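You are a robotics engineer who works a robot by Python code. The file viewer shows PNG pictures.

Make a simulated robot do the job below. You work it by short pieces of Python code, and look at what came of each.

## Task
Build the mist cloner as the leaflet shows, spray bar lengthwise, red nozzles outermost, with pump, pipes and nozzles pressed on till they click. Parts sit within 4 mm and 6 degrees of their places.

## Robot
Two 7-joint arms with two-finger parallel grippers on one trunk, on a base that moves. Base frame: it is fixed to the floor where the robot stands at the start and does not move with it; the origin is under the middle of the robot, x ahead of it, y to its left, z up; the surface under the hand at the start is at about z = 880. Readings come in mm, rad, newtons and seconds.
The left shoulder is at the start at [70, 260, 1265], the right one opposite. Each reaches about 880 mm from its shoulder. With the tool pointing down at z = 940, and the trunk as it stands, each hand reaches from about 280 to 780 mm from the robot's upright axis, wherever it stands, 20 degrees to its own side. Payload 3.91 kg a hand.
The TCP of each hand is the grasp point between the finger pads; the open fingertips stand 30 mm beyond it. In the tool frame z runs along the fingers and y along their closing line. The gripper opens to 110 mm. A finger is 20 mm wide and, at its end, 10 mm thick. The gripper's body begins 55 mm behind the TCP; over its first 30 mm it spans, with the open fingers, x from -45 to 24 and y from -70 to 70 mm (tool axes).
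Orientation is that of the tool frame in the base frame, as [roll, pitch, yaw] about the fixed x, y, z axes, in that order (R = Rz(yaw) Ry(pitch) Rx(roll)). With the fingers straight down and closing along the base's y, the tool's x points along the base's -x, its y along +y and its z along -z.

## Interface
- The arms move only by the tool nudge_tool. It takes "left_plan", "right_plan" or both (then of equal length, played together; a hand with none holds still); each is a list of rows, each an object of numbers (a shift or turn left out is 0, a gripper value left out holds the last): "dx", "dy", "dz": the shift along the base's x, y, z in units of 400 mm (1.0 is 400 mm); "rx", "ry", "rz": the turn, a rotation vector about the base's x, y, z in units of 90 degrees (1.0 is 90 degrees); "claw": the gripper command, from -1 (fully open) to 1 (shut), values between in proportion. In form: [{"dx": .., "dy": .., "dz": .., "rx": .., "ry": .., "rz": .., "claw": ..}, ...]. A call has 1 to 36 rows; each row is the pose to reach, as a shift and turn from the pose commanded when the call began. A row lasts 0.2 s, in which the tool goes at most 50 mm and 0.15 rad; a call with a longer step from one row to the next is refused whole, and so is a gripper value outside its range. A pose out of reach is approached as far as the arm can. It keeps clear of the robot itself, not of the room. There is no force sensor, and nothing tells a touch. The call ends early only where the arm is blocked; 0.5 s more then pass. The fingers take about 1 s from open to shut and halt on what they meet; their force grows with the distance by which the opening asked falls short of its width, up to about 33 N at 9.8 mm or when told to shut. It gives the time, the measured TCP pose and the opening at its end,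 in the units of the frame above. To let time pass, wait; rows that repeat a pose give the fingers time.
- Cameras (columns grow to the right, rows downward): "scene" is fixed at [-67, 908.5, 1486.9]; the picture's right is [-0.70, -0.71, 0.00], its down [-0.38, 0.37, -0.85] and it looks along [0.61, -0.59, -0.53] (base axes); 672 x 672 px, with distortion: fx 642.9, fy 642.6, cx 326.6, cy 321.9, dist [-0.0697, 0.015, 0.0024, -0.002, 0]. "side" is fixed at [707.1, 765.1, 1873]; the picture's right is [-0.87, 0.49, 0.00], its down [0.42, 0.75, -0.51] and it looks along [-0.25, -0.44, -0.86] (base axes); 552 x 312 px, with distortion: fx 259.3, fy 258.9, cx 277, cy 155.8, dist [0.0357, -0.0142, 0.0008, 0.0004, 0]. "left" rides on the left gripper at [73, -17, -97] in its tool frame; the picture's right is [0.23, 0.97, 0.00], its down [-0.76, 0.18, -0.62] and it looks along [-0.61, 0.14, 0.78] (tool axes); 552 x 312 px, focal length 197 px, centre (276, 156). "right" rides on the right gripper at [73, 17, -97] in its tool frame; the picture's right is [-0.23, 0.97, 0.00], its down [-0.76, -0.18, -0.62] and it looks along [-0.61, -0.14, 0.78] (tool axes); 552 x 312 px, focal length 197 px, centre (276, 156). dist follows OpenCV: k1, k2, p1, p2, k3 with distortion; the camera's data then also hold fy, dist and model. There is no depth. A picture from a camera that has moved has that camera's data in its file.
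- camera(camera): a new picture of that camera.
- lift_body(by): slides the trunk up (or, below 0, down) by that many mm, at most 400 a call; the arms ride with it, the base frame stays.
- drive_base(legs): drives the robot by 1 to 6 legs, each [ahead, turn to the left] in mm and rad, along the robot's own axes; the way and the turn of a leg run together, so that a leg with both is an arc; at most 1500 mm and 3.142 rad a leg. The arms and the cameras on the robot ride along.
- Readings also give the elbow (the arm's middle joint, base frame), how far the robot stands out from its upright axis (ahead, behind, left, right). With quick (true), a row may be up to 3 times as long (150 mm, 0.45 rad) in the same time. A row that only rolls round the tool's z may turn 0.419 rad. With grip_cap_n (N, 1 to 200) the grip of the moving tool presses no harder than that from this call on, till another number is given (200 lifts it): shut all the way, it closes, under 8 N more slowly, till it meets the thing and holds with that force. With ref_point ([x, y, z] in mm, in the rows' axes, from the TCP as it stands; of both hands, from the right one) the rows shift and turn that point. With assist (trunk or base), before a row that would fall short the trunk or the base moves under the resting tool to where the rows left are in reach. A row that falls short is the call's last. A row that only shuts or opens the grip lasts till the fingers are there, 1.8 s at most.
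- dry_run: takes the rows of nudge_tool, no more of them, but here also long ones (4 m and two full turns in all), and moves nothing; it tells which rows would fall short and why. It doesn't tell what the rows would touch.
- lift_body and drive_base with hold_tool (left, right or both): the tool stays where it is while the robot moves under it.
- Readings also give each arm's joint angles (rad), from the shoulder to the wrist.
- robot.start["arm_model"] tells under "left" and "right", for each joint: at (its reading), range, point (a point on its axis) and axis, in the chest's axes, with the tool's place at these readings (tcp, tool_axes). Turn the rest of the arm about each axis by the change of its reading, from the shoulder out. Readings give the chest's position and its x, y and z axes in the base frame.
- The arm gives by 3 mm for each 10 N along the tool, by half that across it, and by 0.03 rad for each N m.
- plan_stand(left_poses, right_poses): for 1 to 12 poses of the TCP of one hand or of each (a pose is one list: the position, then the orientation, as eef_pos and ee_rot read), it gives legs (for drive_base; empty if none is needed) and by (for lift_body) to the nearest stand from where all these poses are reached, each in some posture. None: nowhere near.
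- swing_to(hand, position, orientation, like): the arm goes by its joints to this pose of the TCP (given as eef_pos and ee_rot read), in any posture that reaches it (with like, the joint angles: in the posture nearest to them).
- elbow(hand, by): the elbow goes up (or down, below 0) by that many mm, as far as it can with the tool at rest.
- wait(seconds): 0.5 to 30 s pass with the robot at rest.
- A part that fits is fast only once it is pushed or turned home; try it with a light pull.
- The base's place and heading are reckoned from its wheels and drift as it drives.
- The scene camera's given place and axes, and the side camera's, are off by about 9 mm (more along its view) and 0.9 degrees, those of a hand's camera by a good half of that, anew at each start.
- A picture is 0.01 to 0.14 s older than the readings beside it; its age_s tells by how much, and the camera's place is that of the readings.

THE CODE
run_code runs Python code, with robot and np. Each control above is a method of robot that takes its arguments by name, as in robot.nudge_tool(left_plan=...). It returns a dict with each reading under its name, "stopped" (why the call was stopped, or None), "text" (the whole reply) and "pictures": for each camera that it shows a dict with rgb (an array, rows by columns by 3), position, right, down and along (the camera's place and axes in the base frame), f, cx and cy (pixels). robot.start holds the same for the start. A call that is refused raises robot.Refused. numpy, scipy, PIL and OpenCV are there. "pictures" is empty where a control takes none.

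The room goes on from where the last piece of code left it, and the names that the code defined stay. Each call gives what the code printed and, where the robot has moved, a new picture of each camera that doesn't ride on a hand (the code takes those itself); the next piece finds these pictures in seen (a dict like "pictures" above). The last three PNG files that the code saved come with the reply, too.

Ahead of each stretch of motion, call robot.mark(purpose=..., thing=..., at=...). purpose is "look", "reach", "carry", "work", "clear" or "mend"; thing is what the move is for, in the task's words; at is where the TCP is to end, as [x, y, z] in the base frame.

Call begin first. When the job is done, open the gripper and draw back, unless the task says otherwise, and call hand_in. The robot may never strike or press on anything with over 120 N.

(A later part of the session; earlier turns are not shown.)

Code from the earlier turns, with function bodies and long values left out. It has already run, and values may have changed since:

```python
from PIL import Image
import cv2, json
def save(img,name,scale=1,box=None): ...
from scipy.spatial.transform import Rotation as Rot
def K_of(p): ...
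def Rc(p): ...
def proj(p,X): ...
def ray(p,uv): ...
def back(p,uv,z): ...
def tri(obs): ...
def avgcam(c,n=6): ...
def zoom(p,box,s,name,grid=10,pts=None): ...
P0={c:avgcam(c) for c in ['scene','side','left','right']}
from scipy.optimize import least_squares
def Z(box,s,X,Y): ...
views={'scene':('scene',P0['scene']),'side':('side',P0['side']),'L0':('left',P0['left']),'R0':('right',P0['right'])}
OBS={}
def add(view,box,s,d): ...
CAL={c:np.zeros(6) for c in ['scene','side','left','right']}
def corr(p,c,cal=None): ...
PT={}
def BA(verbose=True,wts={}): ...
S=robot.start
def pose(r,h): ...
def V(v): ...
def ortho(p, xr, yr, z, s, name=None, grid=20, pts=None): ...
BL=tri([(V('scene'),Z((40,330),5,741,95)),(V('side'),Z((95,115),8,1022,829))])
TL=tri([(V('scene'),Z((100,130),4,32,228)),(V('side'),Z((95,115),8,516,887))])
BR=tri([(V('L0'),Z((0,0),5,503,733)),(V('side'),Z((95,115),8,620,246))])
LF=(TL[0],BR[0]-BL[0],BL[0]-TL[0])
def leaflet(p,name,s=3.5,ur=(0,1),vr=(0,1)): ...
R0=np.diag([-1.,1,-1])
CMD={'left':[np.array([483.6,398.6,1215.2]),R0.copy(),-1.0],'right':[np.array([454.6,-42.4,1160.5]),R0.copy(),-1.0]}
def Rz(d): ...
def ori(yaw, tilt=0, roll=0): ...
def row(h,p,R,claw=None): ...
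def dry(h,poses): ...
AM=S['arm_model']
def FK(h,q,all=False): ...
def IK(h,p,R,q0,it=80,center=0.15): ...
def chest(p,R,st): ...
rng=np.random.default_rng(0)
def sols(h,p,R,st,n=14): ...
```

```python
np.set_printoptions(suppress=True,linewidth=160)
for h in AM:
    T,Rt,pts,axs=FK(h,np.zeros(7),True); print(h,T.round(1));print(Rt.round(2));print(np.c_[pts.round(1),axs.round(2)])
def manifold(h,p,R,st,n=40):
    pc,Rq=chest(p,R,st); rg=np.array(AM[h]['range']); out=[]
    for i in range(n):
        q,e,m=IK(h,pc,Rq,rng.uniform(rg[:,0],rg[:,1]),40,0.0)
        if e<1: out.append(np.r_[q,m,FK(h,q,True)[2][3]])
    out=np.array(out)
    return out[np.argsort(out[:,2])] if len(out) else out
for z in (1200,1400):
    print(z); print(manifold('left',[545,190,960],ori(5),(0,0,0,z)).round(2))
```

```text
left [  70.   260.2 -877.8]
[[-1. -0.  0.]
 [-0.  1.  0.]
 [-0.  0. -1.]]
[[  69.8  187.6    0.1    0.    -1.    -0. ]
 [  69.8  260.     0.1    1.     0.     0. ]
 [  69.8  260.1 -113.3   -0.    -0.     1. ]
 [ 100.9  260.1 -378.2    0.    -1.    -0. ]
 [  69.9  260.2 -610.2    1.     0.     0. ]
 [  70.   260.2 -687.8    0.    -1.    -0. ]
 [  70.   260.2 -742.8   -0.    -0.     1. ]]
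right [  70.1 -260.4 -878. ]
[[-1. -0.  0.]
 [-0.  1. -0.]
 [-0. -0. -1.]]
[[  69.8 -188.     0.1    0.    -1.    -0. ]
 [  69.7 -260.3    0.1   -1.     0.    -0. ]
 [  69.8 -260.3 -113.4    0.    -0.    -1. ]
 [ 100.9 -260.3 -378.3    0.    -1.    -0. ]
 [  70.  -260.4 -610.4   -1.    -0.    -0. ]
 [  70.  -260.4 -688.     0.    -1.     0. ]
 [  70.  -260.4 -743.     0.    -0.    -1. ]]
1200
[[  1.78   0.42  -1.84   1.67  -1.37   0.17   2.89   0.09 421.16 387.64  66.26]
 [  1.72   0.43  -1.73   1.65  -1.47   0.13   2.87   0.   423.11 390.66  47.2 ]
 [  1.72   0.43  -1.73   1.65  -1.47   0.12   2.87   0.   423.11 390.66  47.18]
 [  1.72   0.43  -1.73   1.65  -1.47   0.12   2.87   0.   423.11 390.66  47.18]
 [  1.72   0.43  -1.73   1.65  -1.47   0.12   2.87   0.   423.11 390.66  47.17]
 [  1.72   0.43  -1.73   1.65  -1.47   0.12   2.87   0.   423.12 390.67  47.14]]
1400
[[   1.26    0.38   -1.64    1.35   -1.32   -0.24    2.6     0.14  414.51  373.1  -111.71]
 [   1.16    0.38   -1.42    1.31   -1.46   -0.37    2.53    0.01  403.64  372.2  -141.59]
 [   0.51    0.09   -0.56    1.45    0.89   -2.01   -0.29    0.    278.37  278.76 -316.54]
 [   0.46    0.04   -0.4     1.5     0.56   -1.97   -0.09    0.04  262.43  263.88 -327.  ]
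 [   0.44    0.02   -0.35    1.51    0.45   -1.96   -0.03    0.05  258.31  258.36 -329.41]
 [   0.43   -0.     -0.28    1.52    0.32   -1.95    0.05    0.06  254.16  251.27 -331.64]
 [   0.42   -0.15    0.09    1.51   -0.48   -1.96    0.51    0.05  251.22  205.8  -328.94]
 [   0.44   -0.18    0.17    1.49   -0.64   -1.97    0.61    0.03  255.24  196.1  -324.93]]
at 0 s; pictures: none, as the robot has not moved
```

```python
import time
def track(h,q,pa,Ra,pb,Rb,st,step=40):
    rv=Rot.from_matrix(Rb@Ra.T).as_rotvec(); n=int(max(np.linalg.norm(np.subtract(pb,pa))/step,np.linalg.norm(rv)/0.2,1)); mm=9;me=0
    for k in range(1,n+1):
        p=np.array(pa)+(np.subtract(pb,pa))*k/n; R=Rot.from_rotvec(rv*k/n).as_matrix()@Ra
        q,e,m=IK(h,*chest(p,R,st),q,it=16 if k<n else 24,center=0.1); mm=min(mm,m); me=max(me,e)
    return q,me,mm
keys=[('pump',[646,504.5,932],8),('tub',[545,190,935],-85),('ring',[637,586,925],8),('riser',[391,635,925],8),('bar',[536,379,918],8),('yA',[713,404,918],-37),('n1',[554,86,990],-85),('rA',[654,688,918],-82),('n4',[536,295,990],-85),('rB',[290,604,918],8),('lid',[451,505,935],8),('lidT',[545,190,1040],-85)]
qL0=np.array(AM['left']['at'])
t0=time.time()
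for st in [(0,0,-28,1200),(30,0,-28,1200),(0,80,-28,1200),(0,80,-28,1265),(0,120,-20,1200),(0,120,-20,1265),(0,200,-5,1200)]:
    for fam,q0 in [('A',np.array([1.8,0.5,-2.2,1.3,-1.1,0.3,1.5])),('F',qL0*np.array([1,.85,1,1,1,1,.6]))]:
        s=''
        for nm,p,yw in keys:
            q,e,m=IK('left',*chest(p,ori(yw),st),q0,50,0.3)
            s+=f'{nm}:{"X%d"%e if e>1 else "%.2f"%m}({q[1]:.1f}) '
        print(st,fam,s)
print(time.time()-t0)
```

```text
(0, 0, -28, 1200) A pump:X33(1.5) tub:0.17(1.1) ring:X11(1.5) riser:0.38(2.2) bar:0.00(1.7) yA:0.13(1.2) n1:0.25(0.8) rA:X76(1.2) n4:X70(1.4) rB:0.17(2.4) lid:0.47(2.1) lidT:0.09(1.1) 
(0, 0, -28, 1200) F pump:0.52(1.9) tub:0.31(2.2) ring:0.56(1.9) riser:0.38(2.2) bar:0.37(1.9) yA:0.25(2.1) n1:0.14(2.4) rA:X97(1.9) n4:0.30(2.1) rB:0.21(2.4) lid:0.45(2.1) lidT:0.29(2.3) 
(30, 0, -28, 1200) A pump:X60(1.6) tub:0.16(1.2) ring:X42(1.6) riser:0.32(2.2) bar:0.11(1.7) yA:0.09(1.3) n1:0.26(0.8) rA:X53(1.2) n4:X134(1.5) rB:0.12(2.4) lid:0.41(2.2) lidT:0.08(1.1) 
(30, 0, -28, 1200) F pump:0.53(1.9) tub:0.20(2.2) ring:0.55(1.9) riser:0.33(2.2) bar:0.34(2.0) yA:0.38(2.1) n1:0.14(2.4) rA:0.24(1.9) n4:0.19(2.1) rB:0.17(2.4) lid:0.39(2.2) lidT:0.17(2.2) 
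(0, 80, -28, 1200) A pump:X15(1.5) tub:0.26(0.9) ring:X33(1.5) riser:0.35(2.2) bar:X9(1.5) yA:0.16(1.1) n1:0.31(0.6) rA:0.13(1.3) n4:0.07(1.2) rB:0.17(2.4) lid:0.28(2.0) lidT:0.21(0.9) 
(0, 80, -28, 1200) F pump:0.51(2.0) tub:0.17(2.4) ring:0.51(1.9) riser:0.35(2.2) bar:0.10(2.0) yA:0.21(2.2) n1:X4(2.6) rA:0.37(1.9) n4:0.25(2.2) rB:0.20(2.4) lid:0.27(2.1) lidT:0.18(2.4) 
(0, 80, -28, 1265) A pump:0.16(1.4) tub:0.29(0.9) ring:0.18(1.5) riser:0.46(2.1) bar:0.18(1.5) yA:0.26(1.1) n1:0.32(0.6) rA:0.33(1.3) n4:0.14(1.2) rB:0.29(2.3) lid:0.35(1.9) lidT:0.24(0.9) 
(0, 80, -28, 1265) F pump:0.37(1.9) tub:0.02(2.4) ring:0.10(1.5) riser:0.49(2.1) bar:0.15(1.9) yA:0.02(2.2) n1:X13(2.6) rA:0.05(1.9) n4:0.29(2.2) rB:0.33(2.2) lid:0.34(1.9) lidT:0.18(2.4) 
(0, 120, -20, 1200) A pump:0.14(1.1) tub:0.33(0.6) ring:0.10(1.3) riser:0.38(2.0) bar:0.00(1.1) yA:0.24(0.8) n1:0.36(0.3) rA:0.14(1.2) n4:0.24(0.9) rB:0.09(2.2) lid:X66(1.6) lidT:0.31(0.6) 
(0, 120, -20, 1200) F pump:0.26(2.2) tub:X23(2.6) ring:0.32(2.1) riser:0.38(2.1) bar:X12(2.2) yA:0.01(2.4) n1:X156(2.6) rA:0.17(2.1) n4:0.16(2.4) rB:0.10(2.2) lid:0.23(2.0) lidT:X12(2.6) 
(0, 120, -20, 1265) A pump:0.22(1.1) tub:0.34(0.6) ring:0.22(1.2) riser:0.46(1.9) bar:0.07(1.1) yA:0.29(0.8) n1:0.36(0.3) rA:0.27(1.1) n4:0.27(0.9) rB:0.18(2.1) lid:0.12(1.6) lidT:0.32(0.6) 
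(0, 120, -20, 1265) F pump:0.07(2.2) tub:X96(2.6) ring:0.10(2.1) riser:0.45(1.9) bar:X3(2.3) yA:X81(2.5) n1:X195(2.6) rA:X36(2.1) n4:0.15(2.4) rB:0.19(2.0) lid:0.30(1.9) lidT:X13(2.6) 
(0, 200, -5, 1200) A pump:0.24(0.6) tub:0.36(0.0) ring:0.23(0.7) riser:0.07(1.3) bar:X16(0.5) yA:0.26(0.1) n1:0.10(-0.3) rA:0.24(0.7) n4:0.37(0.3) rB:X66(1.5) lid:X10(0.9) lidT:0.37(0.0) 
(0, 200, -5, 1200) F pump:X75(2.6) tub:X363(2.6) ring:X20(2.6) riser:0.28(2.1) bar:X101(2.6) yA:X293(2.6) n1:X498(2.6) rA:X47(2.6) n4:X174(2.6) rB:X46(2.2) lid:X16(2.4) lidT:X326(2.6) 
8.982529401779175
at 0 s; pictures: none, as the robot has not moved
```

```python
def ring3(c,r,n=60):
    a=np.linspace(0,2*np.pi,n,endpoint=False); return np.c_[c[0]+r*np.cos(a),c[1]+r*np.sin(a),np.full(n,c[2])]
im=dict(V('scene')); im['rgb']=np.clip(im['rgb'].astype(float)**0.7*6,0,255).astype(np.uint8)
zoom(im,(240,400,672,672),2.8,'a.png',20)
im=dict(V('side')); im['rgb']=np.clip(im['rgb'].astype(float)**0.7*6,0,255).astype(np.uint8)
zoom(im,(230,60,390,260),5,'b.png',20)
for z in (150,200,250,300,350):
    a=back(V('scene'),[(487,628),(520,594),(570,579),(620,582),(660,597)],z); b=back(V('side'),[(307,119.5),(339,133),(341,155),(326,171)],z)
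    print(z,np.hypot(a[:,0],a[:,1]).round(),np.hypot(b[:,0],b[:,1]).round())
print(back(V('scene'),[(272,626),(420,457),(600,258)],880).round())
for st in [(35,0,-30,1200),(35,0,-30,1170),(35,0,-33,1170),(45,0,-30,1170),(20,0,-30,1150)]:
    s='';q0=qL0*np.array([1,.85,1,1,1,1,.6])
    for nm,p,yw in keys+[('rAup',[654,688,1000],-82)]:
        q,e,m=IK('left',*chest(p,ori(yw),st),q0,60,0.3)
        s+=f'{nm}:{"X%d"%e if e>1 else "%.2f"%m}({q[3]:.1f}) '
    print(st,s)
```

```text
150 [282. 293. 307. 326. 333.] [319. 330. 267. 211.]
200 [274. 269. 270. 281. 287.] [279. 299. 256. 224.]
250 [271. 250. 235. 237. 241.] [240. 270. 250. 240.]
300 [272. 235. 203. 194. 195.] [201. 243. 247. 257.]
350 [277. 227. 175. 152. 149.] [163. 219. 249. 276.]
[[ 251.  656.  880.]
 [ 299.  347.  880.]
 [ 402. -444.  880.]]
(35, 0, -30, 1200) pump:0.55(1.5) tub:0.16(2.4) ring:0.58(1.2) riser:0.29(1.8) bar:0.33(2.2) yA:0.50(1.5) n1:0.18(2.3) rA:0.41(0.7) n4:0.16(2.4) rB:0.18(2.0) lid:0.35(2.1) lidT:0.13(2.4) rAup:0.65(0.7) 
(35, 0, -30, 1170) pump:0.54(1.5) tub:0.14(2.4) ring:0.58(1.3) riser:0.24(1.8) bar:0.31(2.2) yA:0.52(1.5) n1:0.18(2.3) rA:0.54(0.7) n4:0.16(2.4) rB:0.12(2.0) lid:0.29(2.1) lidT:0.14(2.4) rAup:0.61(0.7) 
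(35, 0, -33, 1170) pump:0.56(1.5) tub:0.10(2.4) ring:0.59(1.3) riser:0.19(1.8) bar:0.30(2.2) yA:0.56(1.5) n1:0.17(2.3) rA:0.65(0.7) n4:0.13(2.4) rB:0.13(2.0) lid:0.24(2.1) lidT:0.11(2.4) rAup:0.63(0.7) 
(45, 0, -30, 1170) pump:0.55(1.6) tub:0.10(2.4) ring:0.58(1.3) riser:0.22(1.8) bar:0.28(2.2) yA:0.53(1.5) n1:0.18(2.3) rA:0.64(0.8) n4:0.12(2.4) rB:0.12(2.0) lid:0.27(2.1) lidT:0.11(2.4) rAup:0.60(0.7) 
(20, 0, -30, 1150) pump:0.53(1.5) tub:0.18(2.3) ring:0.57(1.2) riser:0.23(1.8) bar:0.34(2.2) yA:0.48(1.4) n1:0.18(2.2) rA:0.47(0.7) n4:0.21(2.3) rB:0.07(2.0) lid:0.29(2.1) lidT:0.22(2.3) rAup:0.59(0.6)
at 0 s; pictures: a.png, b.png
```

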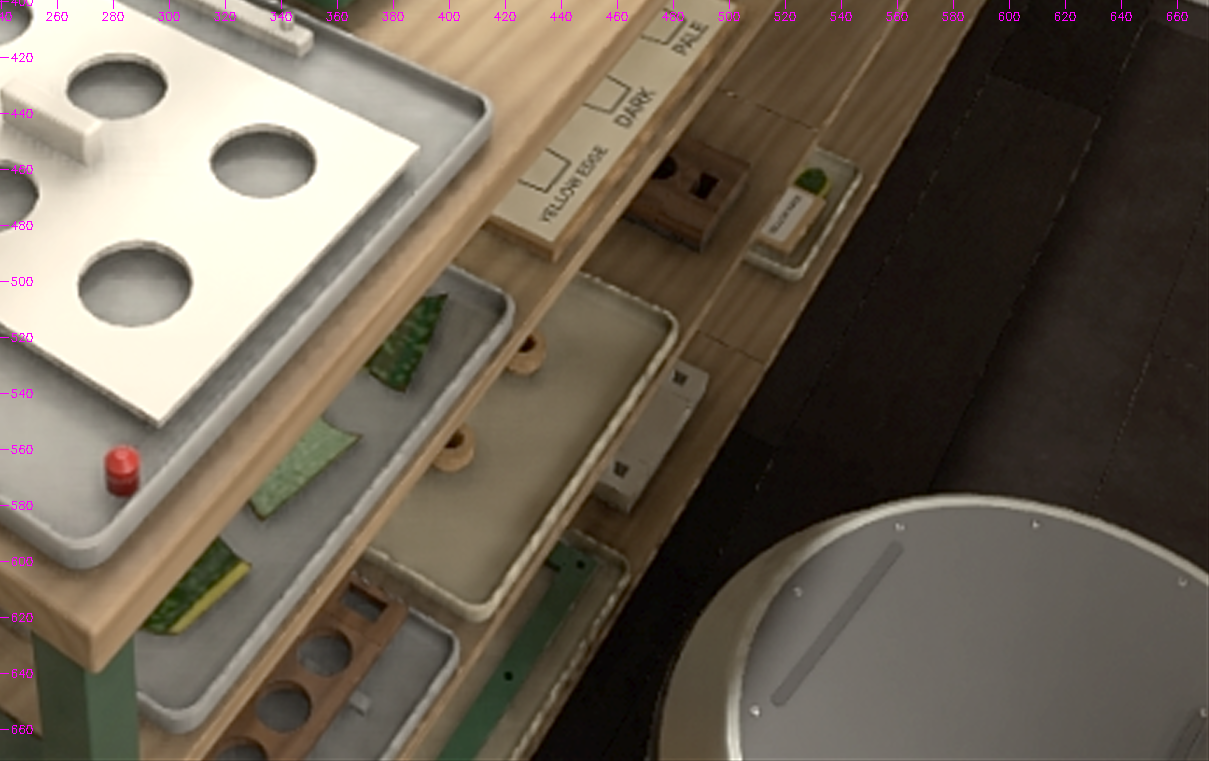

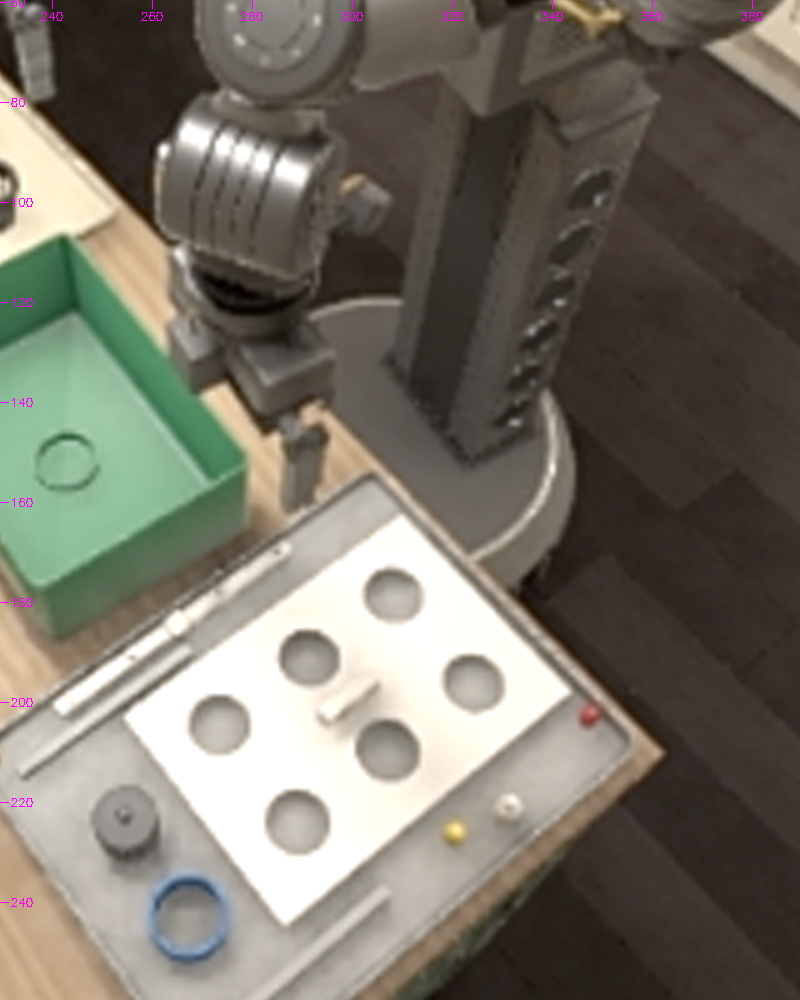

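```python
LAST={}
def show(r,h=('left',)):
    LAST['r']=r
    s=f"t={r['t']} stopped={r['stopped']} base={r['robot x, y, heading']} chest={r['chest position']}"
    for k in h:
        p,R=pose(r,k)
        s+=f"\n {k}: p={p} cmd={CMD[k][0].round(1)} drot={np.degrees(Rot.from_matrix(R@CMD[k][1].T).as_rotvec()).round(2)} w={r[k+'_width']} q={r[k+'_joint angles']} el={r[k+'_elbow']}"
    print(s)
robot.mark(purpose='reach',thing='pump',at=[646,504,932])
r=robot.drive_base(legs=[[27,-0.52]],hold_tool='left'); show(r,('left','right')); print(r['text'][:400])
if r['stopped'] is None:
    r=robot.lift_body(by=-80); show(r,('left','right'))
    P1={c:avgcam(c,4) for c in ['left','right']}
    save(P1['left']['rgb'],'l.png',2); save(P1['right']['rgb'],'r.png',2)
```

```text
t=5.2 stopped=None base=[25.3, -5.4, -0.551] chest=[26.0, -6.7, 1265.6]
 left: p=[ 495.4  385.5 1215.3] cmd=[ 483.6  398.6 1215.2] drot=[ 0.26  0.11 -1.64] w=110.0 q=[0.627, 2.297, -0.478, 2.182, -1.438, 0.616, 2.351] el=[272.5, 486.9, 1477.0]
 right: p=[ 391.6 -281.4 1158.9] cmd=[ 454.6  -42.4 1160.5] drot=[  0.04   0.23 -31.95] w=110.1 q=[2.07, 0.133, -1.695, 1.822, -1.388, 0.469, -3.005] el=[224.1, -457.6, 1440.9]
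t: 5.2
left_eef_pos: [495.4, 385.5, 1215.3]
left_ee_rot: [3.137, -0.002, 3.113]
left_width: 110.0
left_joint angles: [0.627, 2.297, -0.478, 2.182, -1.438, 0.616, 2.351]
left_elbow: [272.5, 486.9, 1477.0]
right_eef_pos: [391.6, -281.4, 1158.9]
right_ee_rot: [3.142, -0.004, 2.584]
right_width: 110.1
right_joint angles: [2.07, 0.133, -1.695, 1.822, -1.388, 0.469, -3.005]
right_elbow: [224.1, -457.6, 
t=6.8 stopped=None base=[25.3, -5.4, -0.551] chest=[24.7, -6.4, 1185.3]
 left: p=[ 495.5  384.8 1137.2] cmd=[ 483.6  398.6 1215.2] drot=[ 0.26  0.11 -1.58] w=110.0 q=[0.625, 2.297, -0.476, 2.18, -1.438, 0.618, 2.349] el=[271.9, 493.7, 1397.2]
 right: p=[ 391.5 -279.7 1080.2] cmd=[ 454.6  -42.4 1160.5] drot=[  0.04   0.23 -31.95] w=110.1 q=[2.072, 0.131, -1.696, 1.82, -1.386, 0.469, -3.005] el=[221.7, -457.9, 1367.9]
at 7 s; pictures: scene, side, l.png, r.png
```

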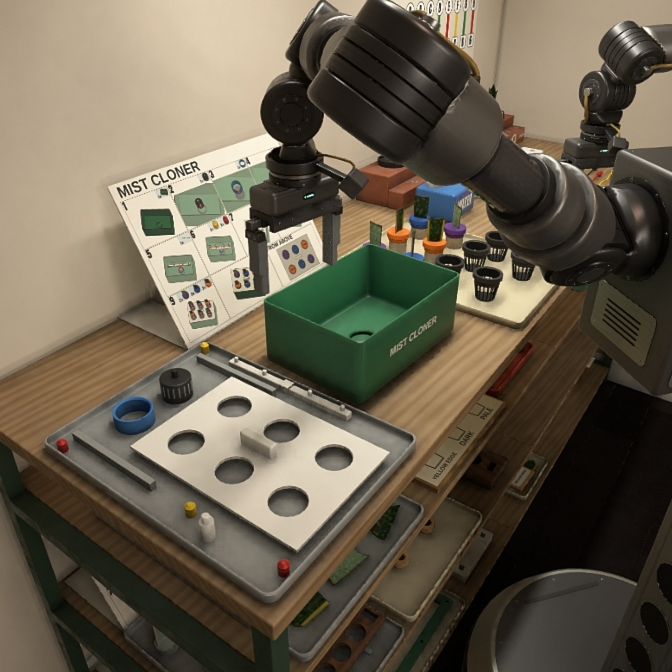

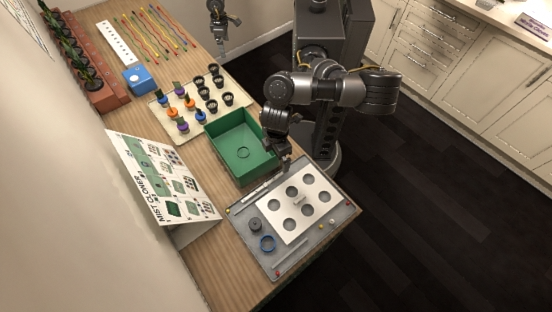

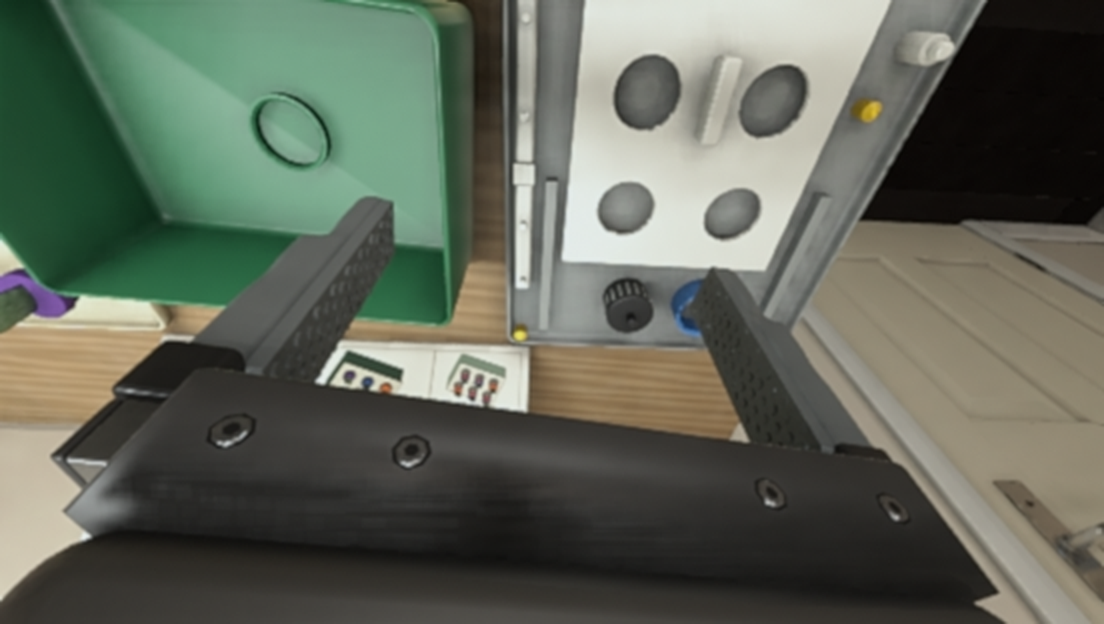

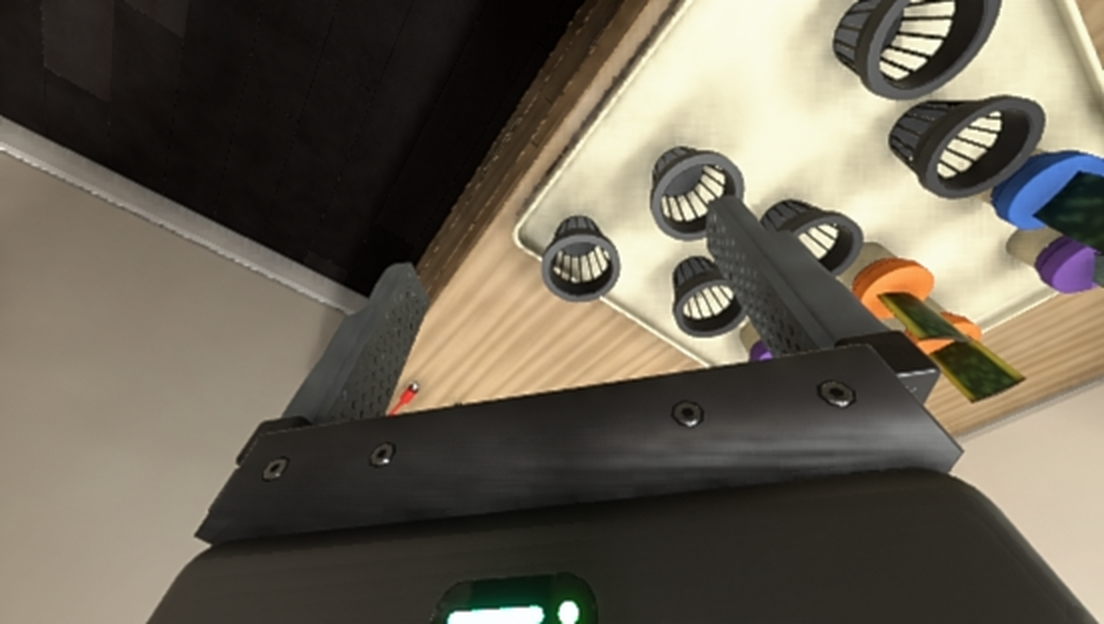

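```python
from scipy.ndimage import map_coordinates, gaussian_filter1d
MOUNT={'left':(np.array([73,-17.5,-97.5]),),'right':(np.array([73,17.5,-97.5]),)}
FR={'S0':np.array([0.,0,-1.6]),'S1':np.zeros(3)}   # frame -> current odometry frame (x,y,deg)
CUR='S1'
VFR={v:'S0' for v in views}; VN={}
def tofr(p,f):
    q=dict(p); Q=Rz(f[2]); q['position']=Q@p['position']+[f[0],f[1],0]
    for k in('right','down','along'): q[k]=Q@p[k]
    return q
def V(v,cal=None,fr=None,n=None):
    c,p=views[v]; q=corr(p,c,cal)
    n=VN.get(v) if n is None else n
    if n is not None: q=corr(q,c,n)
    return tofr(q,FR[VFR[v]] if fr is None else fr)
def addview(v,c,p): views[v]=(c,p); VFR[v]=CUR if c in('left','right') else 'S0'
addview('L1','left',P1['left']); addview('R1','right',P1['right'])
def toCur(X,f): return Rz(f[2])@X+[f[0],f[1],0]
for k in PT: PT[k]=toCur(PT[k],FR['S0'])
def chan(p,mode):
    a=p['rgb'].astype(float)
    if mode=='gray': return a.mean(2)
    if callable(mode): return mode(a)
def edges(p,X,Xout,mode='gray',pol=1,w=3,first=False,thr=4,img=None):
    """edge points near curve X; Xout = same points moved outward; pol=+1: brighter outside"""
    I=chan(p,mode) if img is None else img; uv=proj(p,X); tn=np.gradient(uv,axis=0); n=np.c_[-tn[:,1],tn[:,0]]; n/=np.linalg.norm(n,axis=1)[:,None]+1e-9
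    n*=np.sign(((proj(p,Xout)-uv)*n).sum(1))[:,None]
    s=np.arange(-w-1,w+1.01,0.1); P_=uv[:,None,:]+n[:,None,:]*s[None,:,None]
    pr=map_coordinates(I,[P_[...,1],P_[...,0]],order=3,mode='nearest'); g=gaussian_filter1d(pr,4,axis=1,order=1)*10
    g=np.abs(g) if pol==0 else g*pol
    out=[]
    for i in range(len(uv)):
        if not(2<uv[i,0]<I.shape[1]-3 and 2<uv[i,1]<I.shape[0]-3): continue
        gi=g[i]; pk=[j for j in range(10,len(s)-10) if gi[j]>=gi[j-1] and gi[j]>gi[j+1] and gi[j]>thr]
        if not pk: continue
        mx=max(gi[j] for j in pk)
        j=max(j for j in pk if gi[j]>0.35*mx) if first else max(pk,key=lambda j:gi[j])
        out.append((i,*(uv[i]+n[i]*s[j]),*n[i]))
    return np.array(out).reshape(-1,5)
def fitcirc(p,c,r,mode='gray',pol=1,w=3,first=False,mask=None,fixr=False,thr=4,n=72,its=3):
    c=np.array(c,float)
    for it in range(its):
        X=ring3(c,r,n); E=edges(p,X,ring3(c,r+1,n),mode,pol,w if it==0 else min(w,2),first,thr)
        if mask is not None: E=E[[bool(mask(X[int(i)],e)) for i,e in zip(E[:,0],E[:,1:3])]]
        if len(E)<8: return None
        idx=E[:,0].astype(int)
        f=lambda x:((proj(p,ring3([x[0],x[1],c[2]],r if fixr else x[2],n)[idx])-E[:,1:3])*E[:,3:]).sum(1)
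        s=least_squares(f,[c[0],c[1],r],loss='cauchy',f_scale=0.3); c[:2]=s.x[:2]; r=r if fixr else s.x[2]
    return c,r,np.median(np.abs(s.fun)),E
holes=['h_pp','h_pm','h_0p','h_0m','h_mp','h_mm']
for v in ['scene','side','L0','L1']:
    for k in holes:
        p=V(v); uv=proj(p,PT[k])[0]
        if uv[1]<15: continue
        c,r,e,E=fitcirc(p,PT[k],25,first=True,w=4)
        OBS[(v,k)]=tuple(proj(p,c)[0]); print(v,k,(c-PT[k]).round(1),round(r,1),round(e,2),len(E))
zoom(V('L1'),(230,0,490,185),5,'a.png',pts=proj(V('L1'),list(PT.values())))
zoom(V('L1'),(0,0,260,185),5,'b.png',pts=proj(V('L1'),list(PT.values())))
zoom(V('R1'),(250,0,552,210),4,'c.png',pts=proj(V('R1'),list(PT.values())))
```

```text
scene h_pp [0.4 0.  0. ] 25.2 0.1 72
scene h_pm [ 0.4 -0.1  0. ] 25.2 0.1 72
scene h_0p [0.2 0.  0. ] 25.3 0.1 72
scene h_0m [ 0.4 -0.2  0. ] 25.2 0.1 72
scene h_mp [0. 0. 0.] 25.3 0.1 72
scene h_mm [ 0. -0.  0.] 25.3 0.1 72
side h_pp [-0.  -0.1  0. ] 24.9 0.0 72
side h_pm [ 0.  -0.2  0. ] 24.9 0.05 72
side h_0p [-0.1 -0.1  0. ] 25.1 0.01 72
side h_0m [-0.4 -0.3  0. ] 24.8 0.09 72
side h_mp [0.1 0.4 0. ] 24.8 0.08 72
side h_mm [-0.2 -0.1  0. ] 25.2 0.0 72
L0 h_pp [0.7 0.1 0. ] 24.5 0.09 72
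L0 h_pm [0.8 0.1 0. ] 24.5 0.1 72
L0 h_0p [ 1.1 -0.   0. ] 24.4 0.1 72
L0 h_0m [1.2 0.2 0. ] 24.6 0.09 72
L1 h_pp [-5.3  8.2  0. ] 24.4 0.1 72
L1 h_pm [-4.   8.5  0. ] 24.5 0.1 72
L1 h_0p [-2.6  0.4  0. ] 26.5 0.98 33
L1 h_0m [-3.6  7.4  0. ] 24.6 0.1 72
at 7 s; pictures: a.png, b.png, c.png
```

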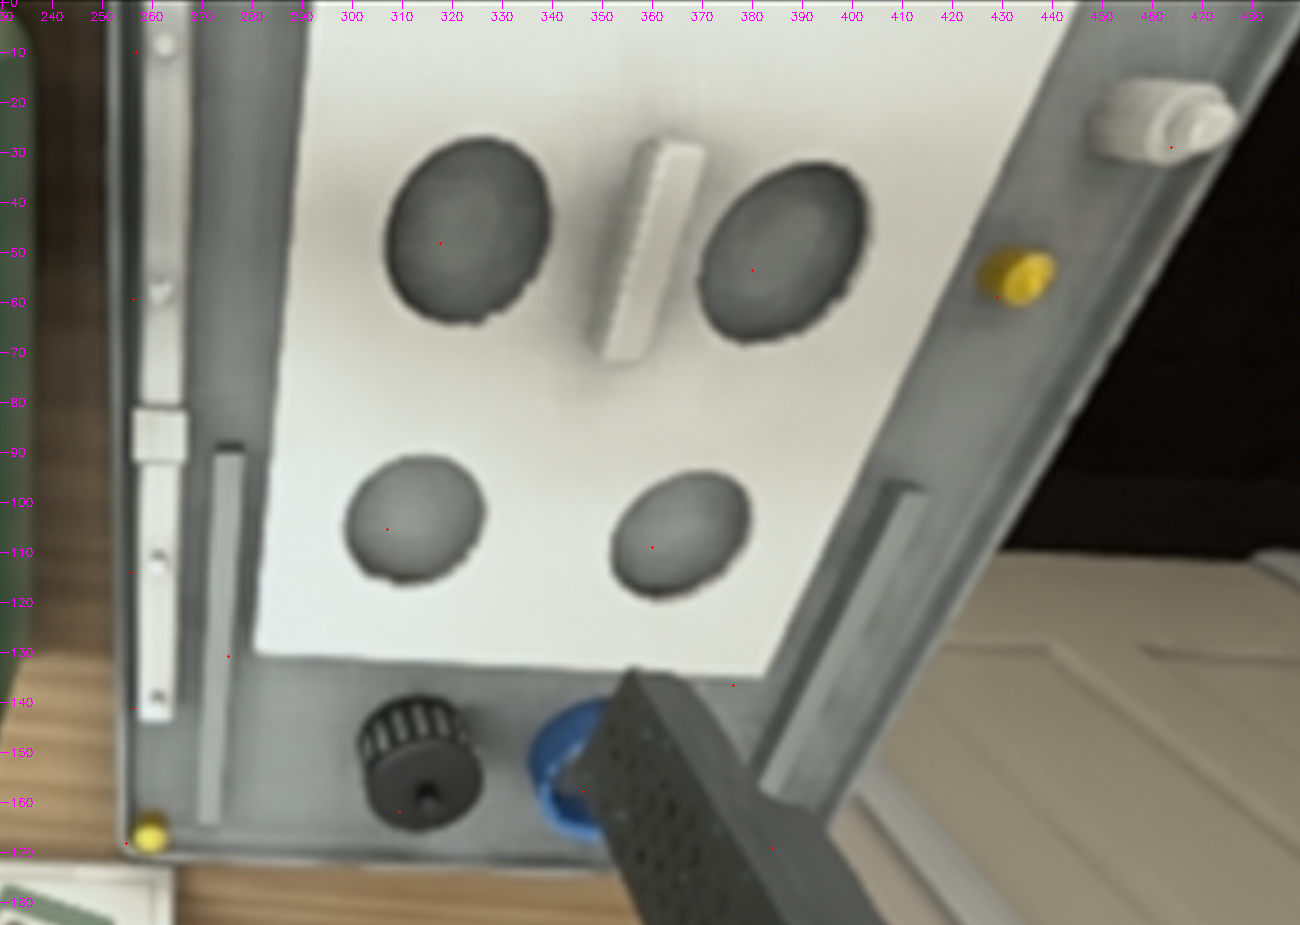

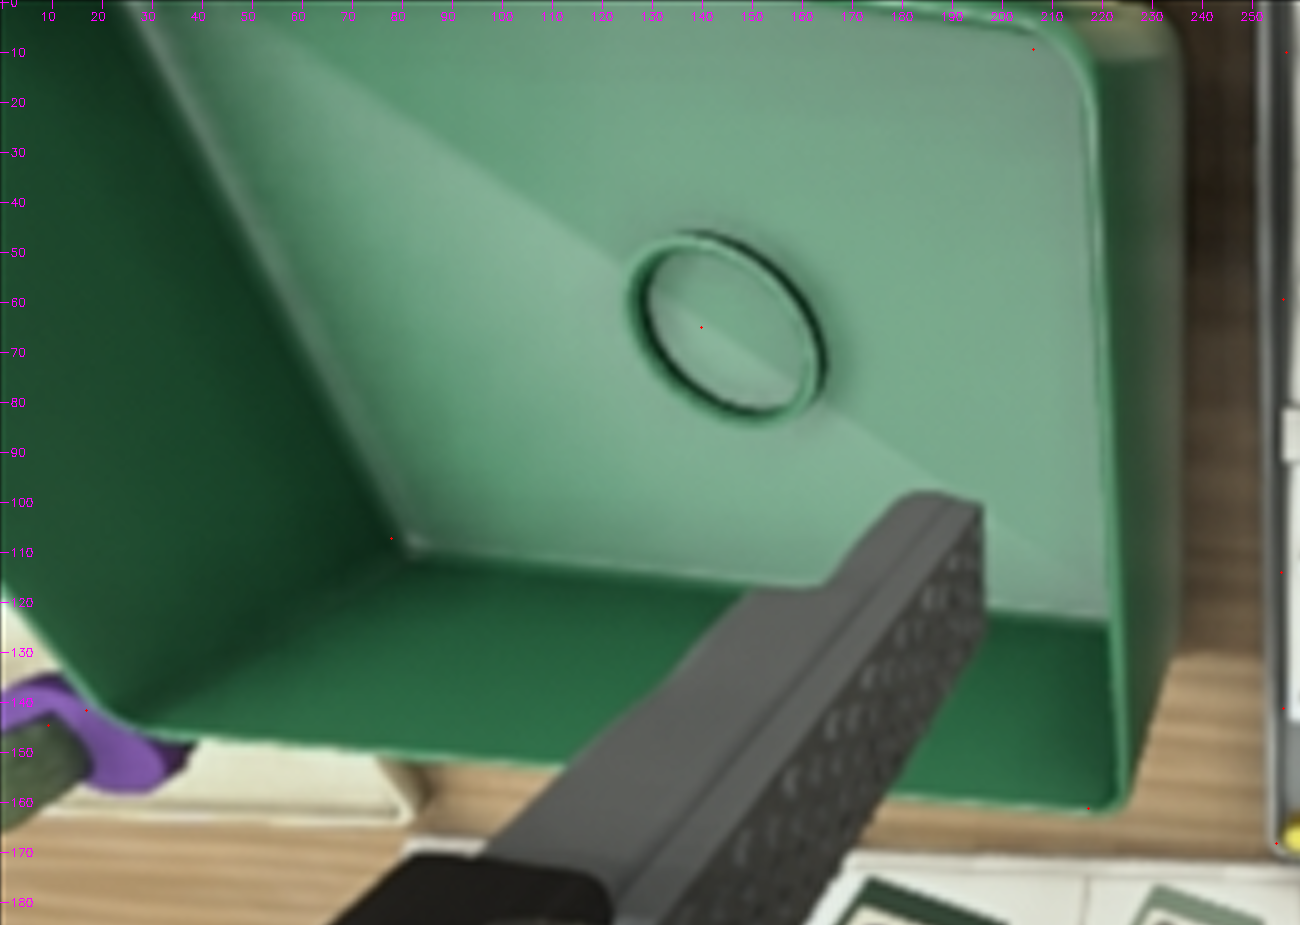

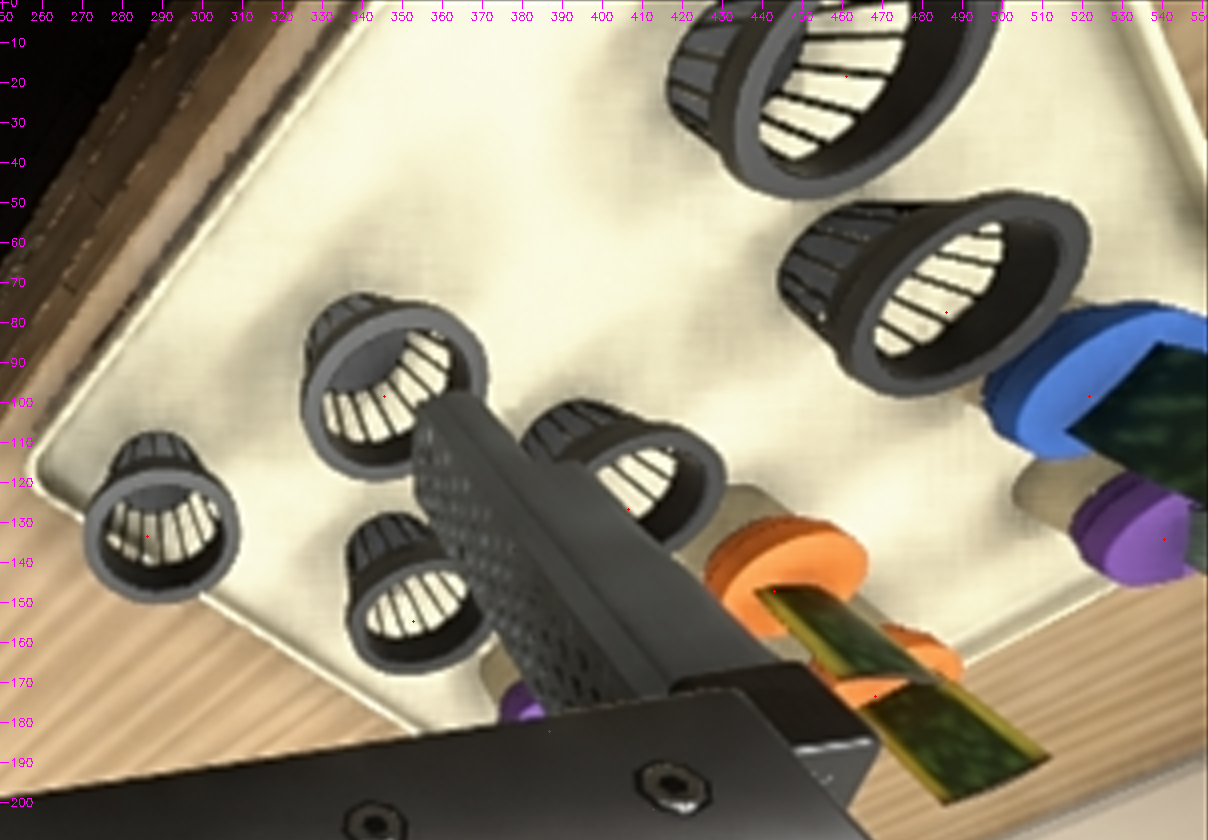

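```python
p=V('L1')
c,r,e,E=fitcirc(p,PT['h_0p']+[-5,7.5,0],24.5,first=True,w=3); OBS[('L1','h_0p')]=tuple(proj(p,c)[0]); print(c-PT['h_0p'],r,e)
add('L1',(230,0),5,dict(yA=(151,839),pumpS=(428,799),yB=(1033,274),riser=(1210,123),lid_pm=(254,653),lid_pp=(766,677),s1=(158,709),s2=(158,566),s3=(161,291),s4=(165,44)))
add('L1',(0,0),5,dict(t_pm=(118,723),t_pp=(1120,804),t_mp=(1070,40),fl_pm=(413,545)))
cups=['c1','c2','c3','c4','c5','c6']
for v in ['R0','R1']:
    p=V(v)
    for k in cups:
        c0=PT[k]+(np.array([0,0,0]) if v=='R0' else np.array([0,5,0]))
        if k in('c6',) or (v=='R1' and k in('c1','c4')): continue
        o=fitcirc(p,c0,27.5,pol=0,w=2.5,thr=3)
        print(v,k,(o[0]-PT[k]).round(1),round(o[1],1),round(o[2],2))
def bright(p,g=0.6,k=10):
    q=dict(p); q['rgb']=np.clip(p['rgb'].astype(float)**g*k,0,255).astype(np.uint8); return q
a=zoom(bright(P0['left']),(90,85,470,270),3.6,'a.png',20); b=zoom(bright(P0['right']),(82,85,462,270),3.6,'b.png',20)
```

```text
[-4.73853478  7.03776191  0.        ] 24.409432864710812 0.2026254037775907
R0 c1 [ 1.  -0.1  0. ] 29.3 0.21
R0 c2 [ 1.4 -0.3  0. ] 28.6 0.11
R0 c3 [ 2.2 -1.7  0. ] 28.6 0.1
R0 c4 [ 0.9 -2.6  0. ] 28.6 0.21
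R0 c5 [ 2.4 -1.9  0. ] 28.7 0.1
R1 c2 [1.6 4.6 0. ] 28.7 0.11
R1 c3 [2.  4.5 0. ] 26.1 0.51
R1 c5 [0.5 5.6 0. ] 27.3 0.32
at 7 s; pictures: a.png, b.png
```

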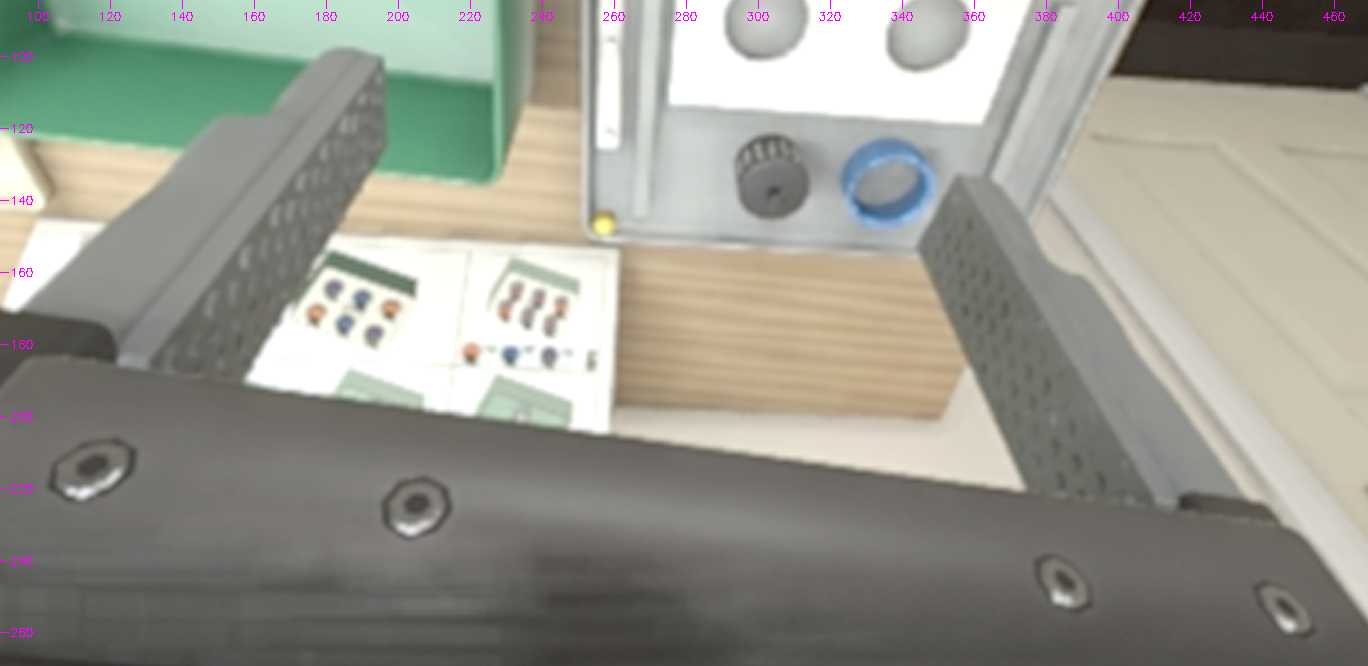

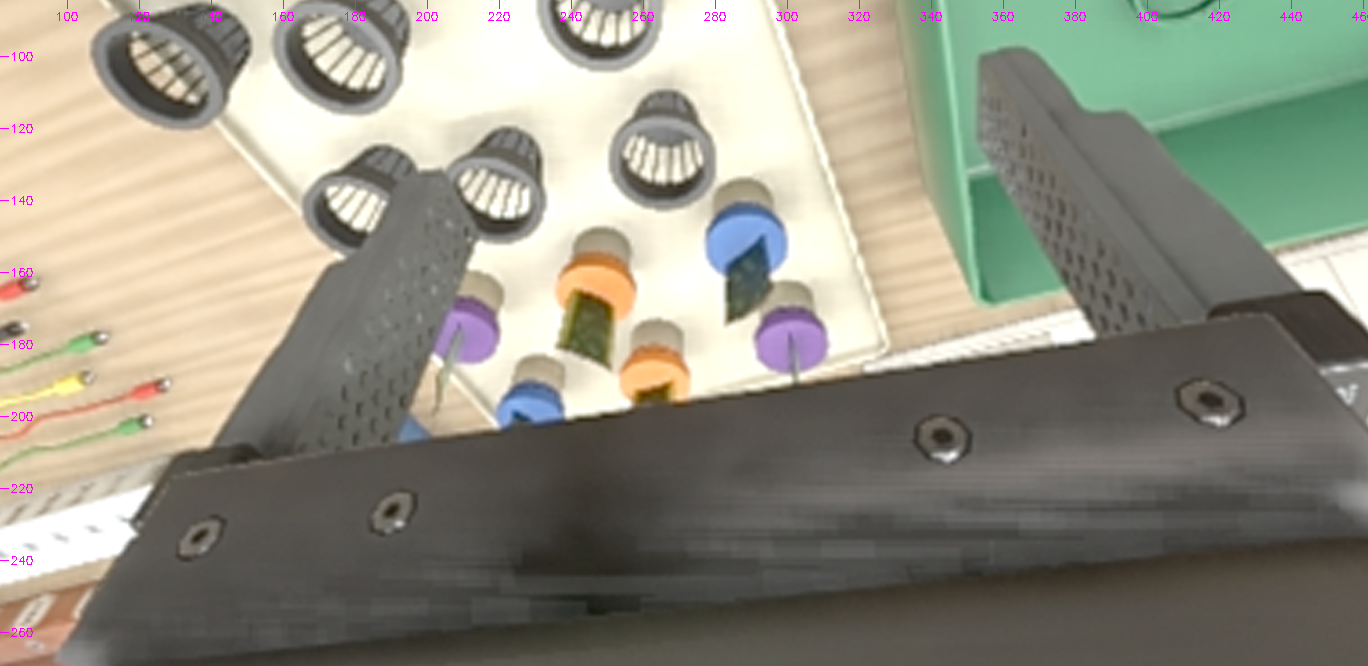

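```python
def mountR(h):
    s=1 if h=='left' else -1
    al=np.array([-0.608,0.141*s,0.7813]);al/=np.linalg.norm(al); ri=np.cross([0,0,1.],al)*-1; ri/=np.linalg.norm(ri)
    if ri[1]<0: ri=-ri
    return np.array([ri,np.cross(al,ri),al])
MP={'left':np.array([73,-17,-97.]),'right':np.array([73,17,-97.])}
def toolcam(h,cal=None):
    R=mountR(h); return corr(dict(position=MP[h],right=R[0],down=R[1],along=R[2],f=197.4,cx=276.,cy=156.),h,cal)
print(mountR('left'))
TO={'left':[Z((90,85),3.6,*u) for u in [(93,469),(417,507),(1063,582),(1284,608),(383,58),(386,146),(957,176),(918,244)]],
    'right':[Z((82,85),3.6,*u) for u in [(201,537),(393,512),(943,439),(1210,402),(441,171),(476,236),(980,57),(979,140)]]}
TP=np.array([24,-62,50,27,9.5,29.,55,0.])
def toolpts(t):
    return np.array([[t[0],-t[2],t[1]],[t[0],-t[3],t[1]],[t[0],t[3],t[1]],[t[0],t[2],t[1]],[t[4]+t[7],-t[6],t[5]],[-t[4]+t[7],-t[6],t[5]],[t[4]+t[7],t[6],t[5]],[-t[4]+t[7],t[6],t[5]]])
SIG={}
def BA(verbose=True,only=None):
    global TP
    cnt={}
    for v,k in OBS: cnt[k]=cnt.get(k,0)+1
    names=sorted(k for k in cnt if cnt[k]>=2); ni={k:i for i,k in enumerate(names)}
    X0=[PT[k] if k in PT else tri([(V(v),OBS[(v,k)]) for v,k2 in OBS if k2==k])[0] for k in names]
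    cams=list(CAL); frs=[f for f in FR if f!=CUR]; vk={v:[k for k in names if (v,k) in OBS] for v in views}
    hv=[v for v in views if views[v][0] in('left','right') and vk[v]]
    uv={v:np.array([OBS[(v,k)] for k in vk[v]]) for v in views}; sg={v:np.array([SIG.get((v,k),0.2 if k.startswith('h_') else 0.6) for k in vk[v]])[:,None] for v in views}
    n0=24+3*len(frs); n1=n0+8; n2=n1+6*len(hv)
    def res(x):
        cal={c:x[6*i:6*i+6] for i,c in enumerate(cams)}; fr={f:x[24+3*i:27+3*i] for i,f in enumerate(frs)}; fr[CUR]=np.zeros(3)
        tp=x[n0:n1]; vn={v:x[n1+6*i:n1+6*i+6] for i,v in enumerate(hv)}; X=x[n2:].reshape(-1,3); r=[]
        for v,(c,p) in views.items():
            if not vk[v]: continue
            q=V(v,cal[c],fr[VFR[v]],vn.get(v))
            r.append(((proj(q,X[[ni[k] for k in vk[v]]])-uv[v])/sg[v]).ravel())
        for c in cams: r.append(cal[c]/(np.array([5,5,8,.009,.009,.009])*(1 if c in('scene','side') else 0.6)))
        for v in hv: r.append(vn[v]/np.array([.5,.5,.5,.0015,.0015,.0015]))
        for f in frs: r.append(fr[f]/np.array([20,20,3]))
        for h in TO: r.append(((proj(toolcam(h,cal[h]),toolpts(tp))-TO[h])/0.6).ravel())
        r.append([(tp[0]-24)/1,(tp[4]-9.5)/1,(tp[5]-29.5)/1,(tp[6]-55)/0.4,tp[7]/0.3])
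        return np.concatenate(r)
    x0=np.r_[np.concatenate([CAL[c] for c in cams]),np.ravel([FR[f] for f in frs]),TP,np.ravel([VN.get(v,np.zeros(6)) for v in hv]),np.ravel(X0)]
    s=least_squares(res,x0,loss='soft_l1',x_scale='jac',max_nfev=25); x=s.x
    for i,c in enumerate(cams): CAL[c]=x[6*i:6*i+6]
    for i,f in enumerate(frs): FR[f]=x[24+3*i:27+3*i]
    TP=x[n0:n1]
    for i,v in enumerate(hv): VN[v]=x[n1+6*i:n1+6*i+6]
    for k,X in zip(names,x[n2:].reshape(-1,3)):
        PT[k]=X
        if verbose and (only is None or k in only): print(k,X.round(1),' '.join(f"{v}:{np.round(proj(V(v),X)[0]-OBS[(v,k)],1)}" for v,k2 in OBS if k2==k))
    for c in cams: print(c,CAL[c][:3].round(1),np.degrees(CAL[c][3:]).round(2))
    print({f:FR[f].round(2) for f in frs},'TP',TP.round(1))
    print('VN',{v:np.r_[VN[v][:3],np.degrees(VN[v][3:])].round(1).tolist() for v in hv[-4:]})
    if only is None:
        for h in TO: print(h,(proj(toolcam(h),toolpts(TP))-TO[h]).round(1).tolist())
BA()
```

```text
[[ 0.22591252  0.97414759 -0.        ]
 [-0.76111115  0.17650768 -0.6241433 ]
 [-0.60800769  0.14100178  0.78130989]]
B1 [636.4 -65.1 931.9] R0:[ 0. -0.] side:[-0. -0.]
B2 [ 753.  -248.   931.7] scene:[ 0.1 -0.1] side:[-0.   0.4]
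O1 [ 651.  -162.8  931.3] R0:[0. 0.] scene:[-0.   0.1] side:[-0.  -0.1]
O2 [ 738.7 -150.   933.2] R0:[0.2 1.7] scene:[0.5 0.6] side:[-0.  0.]
P1 [723.9 -53.2 931.5] L0:[0.  0.5] R0:[-0.1 -0.3] side:[ 0.3 -0.2]
P2 [ 664.6 -260.   932.1] scene:[ 0. -0.] side:[-0.   0.1]
c1 [ 481.7 -101.5  939.2] R0:[0.2 0.2] scene:[0.4 0.1] side:[-0.  0.]
c2 [566.4 -96.2 939.4] R0:[0. 0.] scene:[0. 0.] side:[-0.1 -0.1]
c3 [ 473.2 -228.6  940.6] R0:[0.1 0.1] scene:[0.1 0.1] side:[ 0.1 -0.2]
c4 [ 565.9 -190.   941.5] R0:[-0.2 -0.1] scene:[-0.3 -0.1] side:[ 0.2 -0.1]
c5 [ 460.1 -316.7  939.9] R0:[-0.1 -0.1] scene:[-0.3  0.1] side:[ 0.  -0.2]
c6 [ 559.4 -269.5  940. ] scene:[ 0. -0.] side:[-0.  0.]
fl_pm [648.6  53.9 886.8] L0:[-0.5 -0.1] scene:[-0.1 -0.1] L1:[ 0.4 -0. ]
h_0m [465.9 451.1 900.3] scene:[-0.1 -0. ] side:[-0.1  0.1] L0:[ 0.  -0.1] L1:[-0.  -0.1]
h_0p [453.3 545.9 900. ] scene:[-0. -0.] side:[-0.   0.1] L0:[0. 0.] L1:[-0.  -0.1]
h_mm [376.4 439.5 900.5] scene:[ 0. -0.] side:[0. 0.]
h_mp [363.9 534.  900.1] scene:[-0.  0.] side:[-0.  -0.1]
h_pm [554.8 462.9 900.4] scene:[ 0. -0.] side:[0. 0.] L0:[ 0. -0.] L1:[-0.  0.]
h_pp [542.1 557.8 900.3] scene:[0. 0.] side:[0. 0.] L0:[-0.  0.] L1:[0. 0.]
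lid_mm [329.1 380.4 899.8] scene:[ 0.1 -0.1] side:[0.  0.5]
lid_mp [301.8 578.8 900.5] scene:[-0.  0.] side:[-0.  -0.1]
lid_pm [617.  418.4 900.1] scene:[-0.2 -0.1] side:[-0.3 -0.1] L0:[ 0.1 -0.3] L1:[-0.1 -0.1]
lid_pp [589.  617.  900.9] scene:[-0.4 -0.3] side:[ 0. -0.] L0:[ 0.2 -0.4] L1:[-0.3 -0.3]
pumpS [653.2 494.8 931.7] scene:[0.3 0.3] side:[0.1 0.1] L0:[ 0.2 -0. ] L1:[-0.1  1.1]
rA [665.1 677.3 901. ] scene:[ 0. -0.] side:[0.  0.1]
rB [301.2 599.6 901.3] scene:[-0.1  0. ] side:[-0.  -0.2]
ring [645.9 575.9 908.4] scene:[-0.2  0.1] side:[-0.2 -0.6] L0:[ 0. -0.]
riser [401.2 628.6 920.8] scene:[0.4 0.3] side:[ 0.4 -0.8] L0:[-0.1  0.8] L1:[0.2 0.2]
s1 [645.4 385.8 905. ] scene:[-0.2 -0.1] L0:[-0.1  0.1] L1:[ 0.  -0.5]
s2 [586.7 376.9 904.4] scene:[-0.  0.] L0:[-0.  -0.3] L1:[-0.   0.3]
s3 [497.2 364.5 905. ] scene:[0.2 0. ] L0:[ 0.2 -0. ] L1:[-0.   0.2]
s4 [438.  356.6 905.2] scene:[-0. -0.] L0:[0.1 0.1] L1:[-0.1 -0.1]
seat [547.2 182.6 889.3] side:[ 0.2 -0. ] L0:[-0.1  0.3] R0:[-0.1 -0.2]
t_mm [464.1  36.7 994.1] side:[ 0.2 -0.2] R0:[-0.  0.] scene:[-0.1  0. ]
t_mp [443.3 314.4 992.5] side:[0.4 0.1] L0:[0.  0.4] scene:[ 0.6 -0. ] L1:[ 0.1 -0. ]
t_pm [652.8  50.7 994.7] side:[-0.4  0.2] L0:[-0.3 -0.7] R0:[0.1 0.5] scene:[-0.2 -0.4] L1:[ 0.3 -0.5]
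t_pp [631.9 329.9 994.4] side:[ 0.1 -0.2] L0:[ 0.1 -0.3] R0:[-0.1 -0.2] scene:[-0.2 -0.1] L1:[-0.   0.3]
yA [718.7 393.3 901.9] scene:[0.2 0.3] side:[ 0.1 -0.1] L0:[0.1 0.2] L1:[-0.   0.3]
yB [443.5 621.6 903.1] scene:[0.3 0.2] side:[ 0.2 -0.4] L0:[0.1 0. ] L1:[0.  0.8]
scene [ 8.9 -6.8  0. ] [0.51 0.71 0.45]
side [2.  3.  1.6] [-0.73  0.41  0.08]
left [-1.1 -1.4  7.4] [0.09 0.04 0.48]
right [-1.3  0.4 -2. ] [-0.22  0.01 -0.14]
{'S0': array([ 1.22,  1.17, -0.83])} TP [ 23.3 -63.   44.6  24.5   9.   29.4  55.    0. ]
VN {'L0': [0.1, -0.0, -0.1, 0.0, -0.0, 0.0], 'R0': [0.0, 0.2, 0.0, -0.0, -0.0, -0.0], 'L1': [-0.0, -0.1, 0.2, 0.0, 0.1, 0.0]}
left [[0.1, 0.1], [-0.1, -0.1], [-0.0, -0.1], [0.1, -0.1], [-0.1, 0.3], [-0.3, 0.2], [0.1, -0.3], [0.1, 0.3]]
right [[-0.3, 0.3], [0.1, 0.0], [-0.0, -0.2], [-0.1, 0.1], [0.3, -0.5], [0.4, -0.2], [0.0, 0.2], [-0.1, -0.2]]
at 7 s; pictures: none, as the robot has not moved
```

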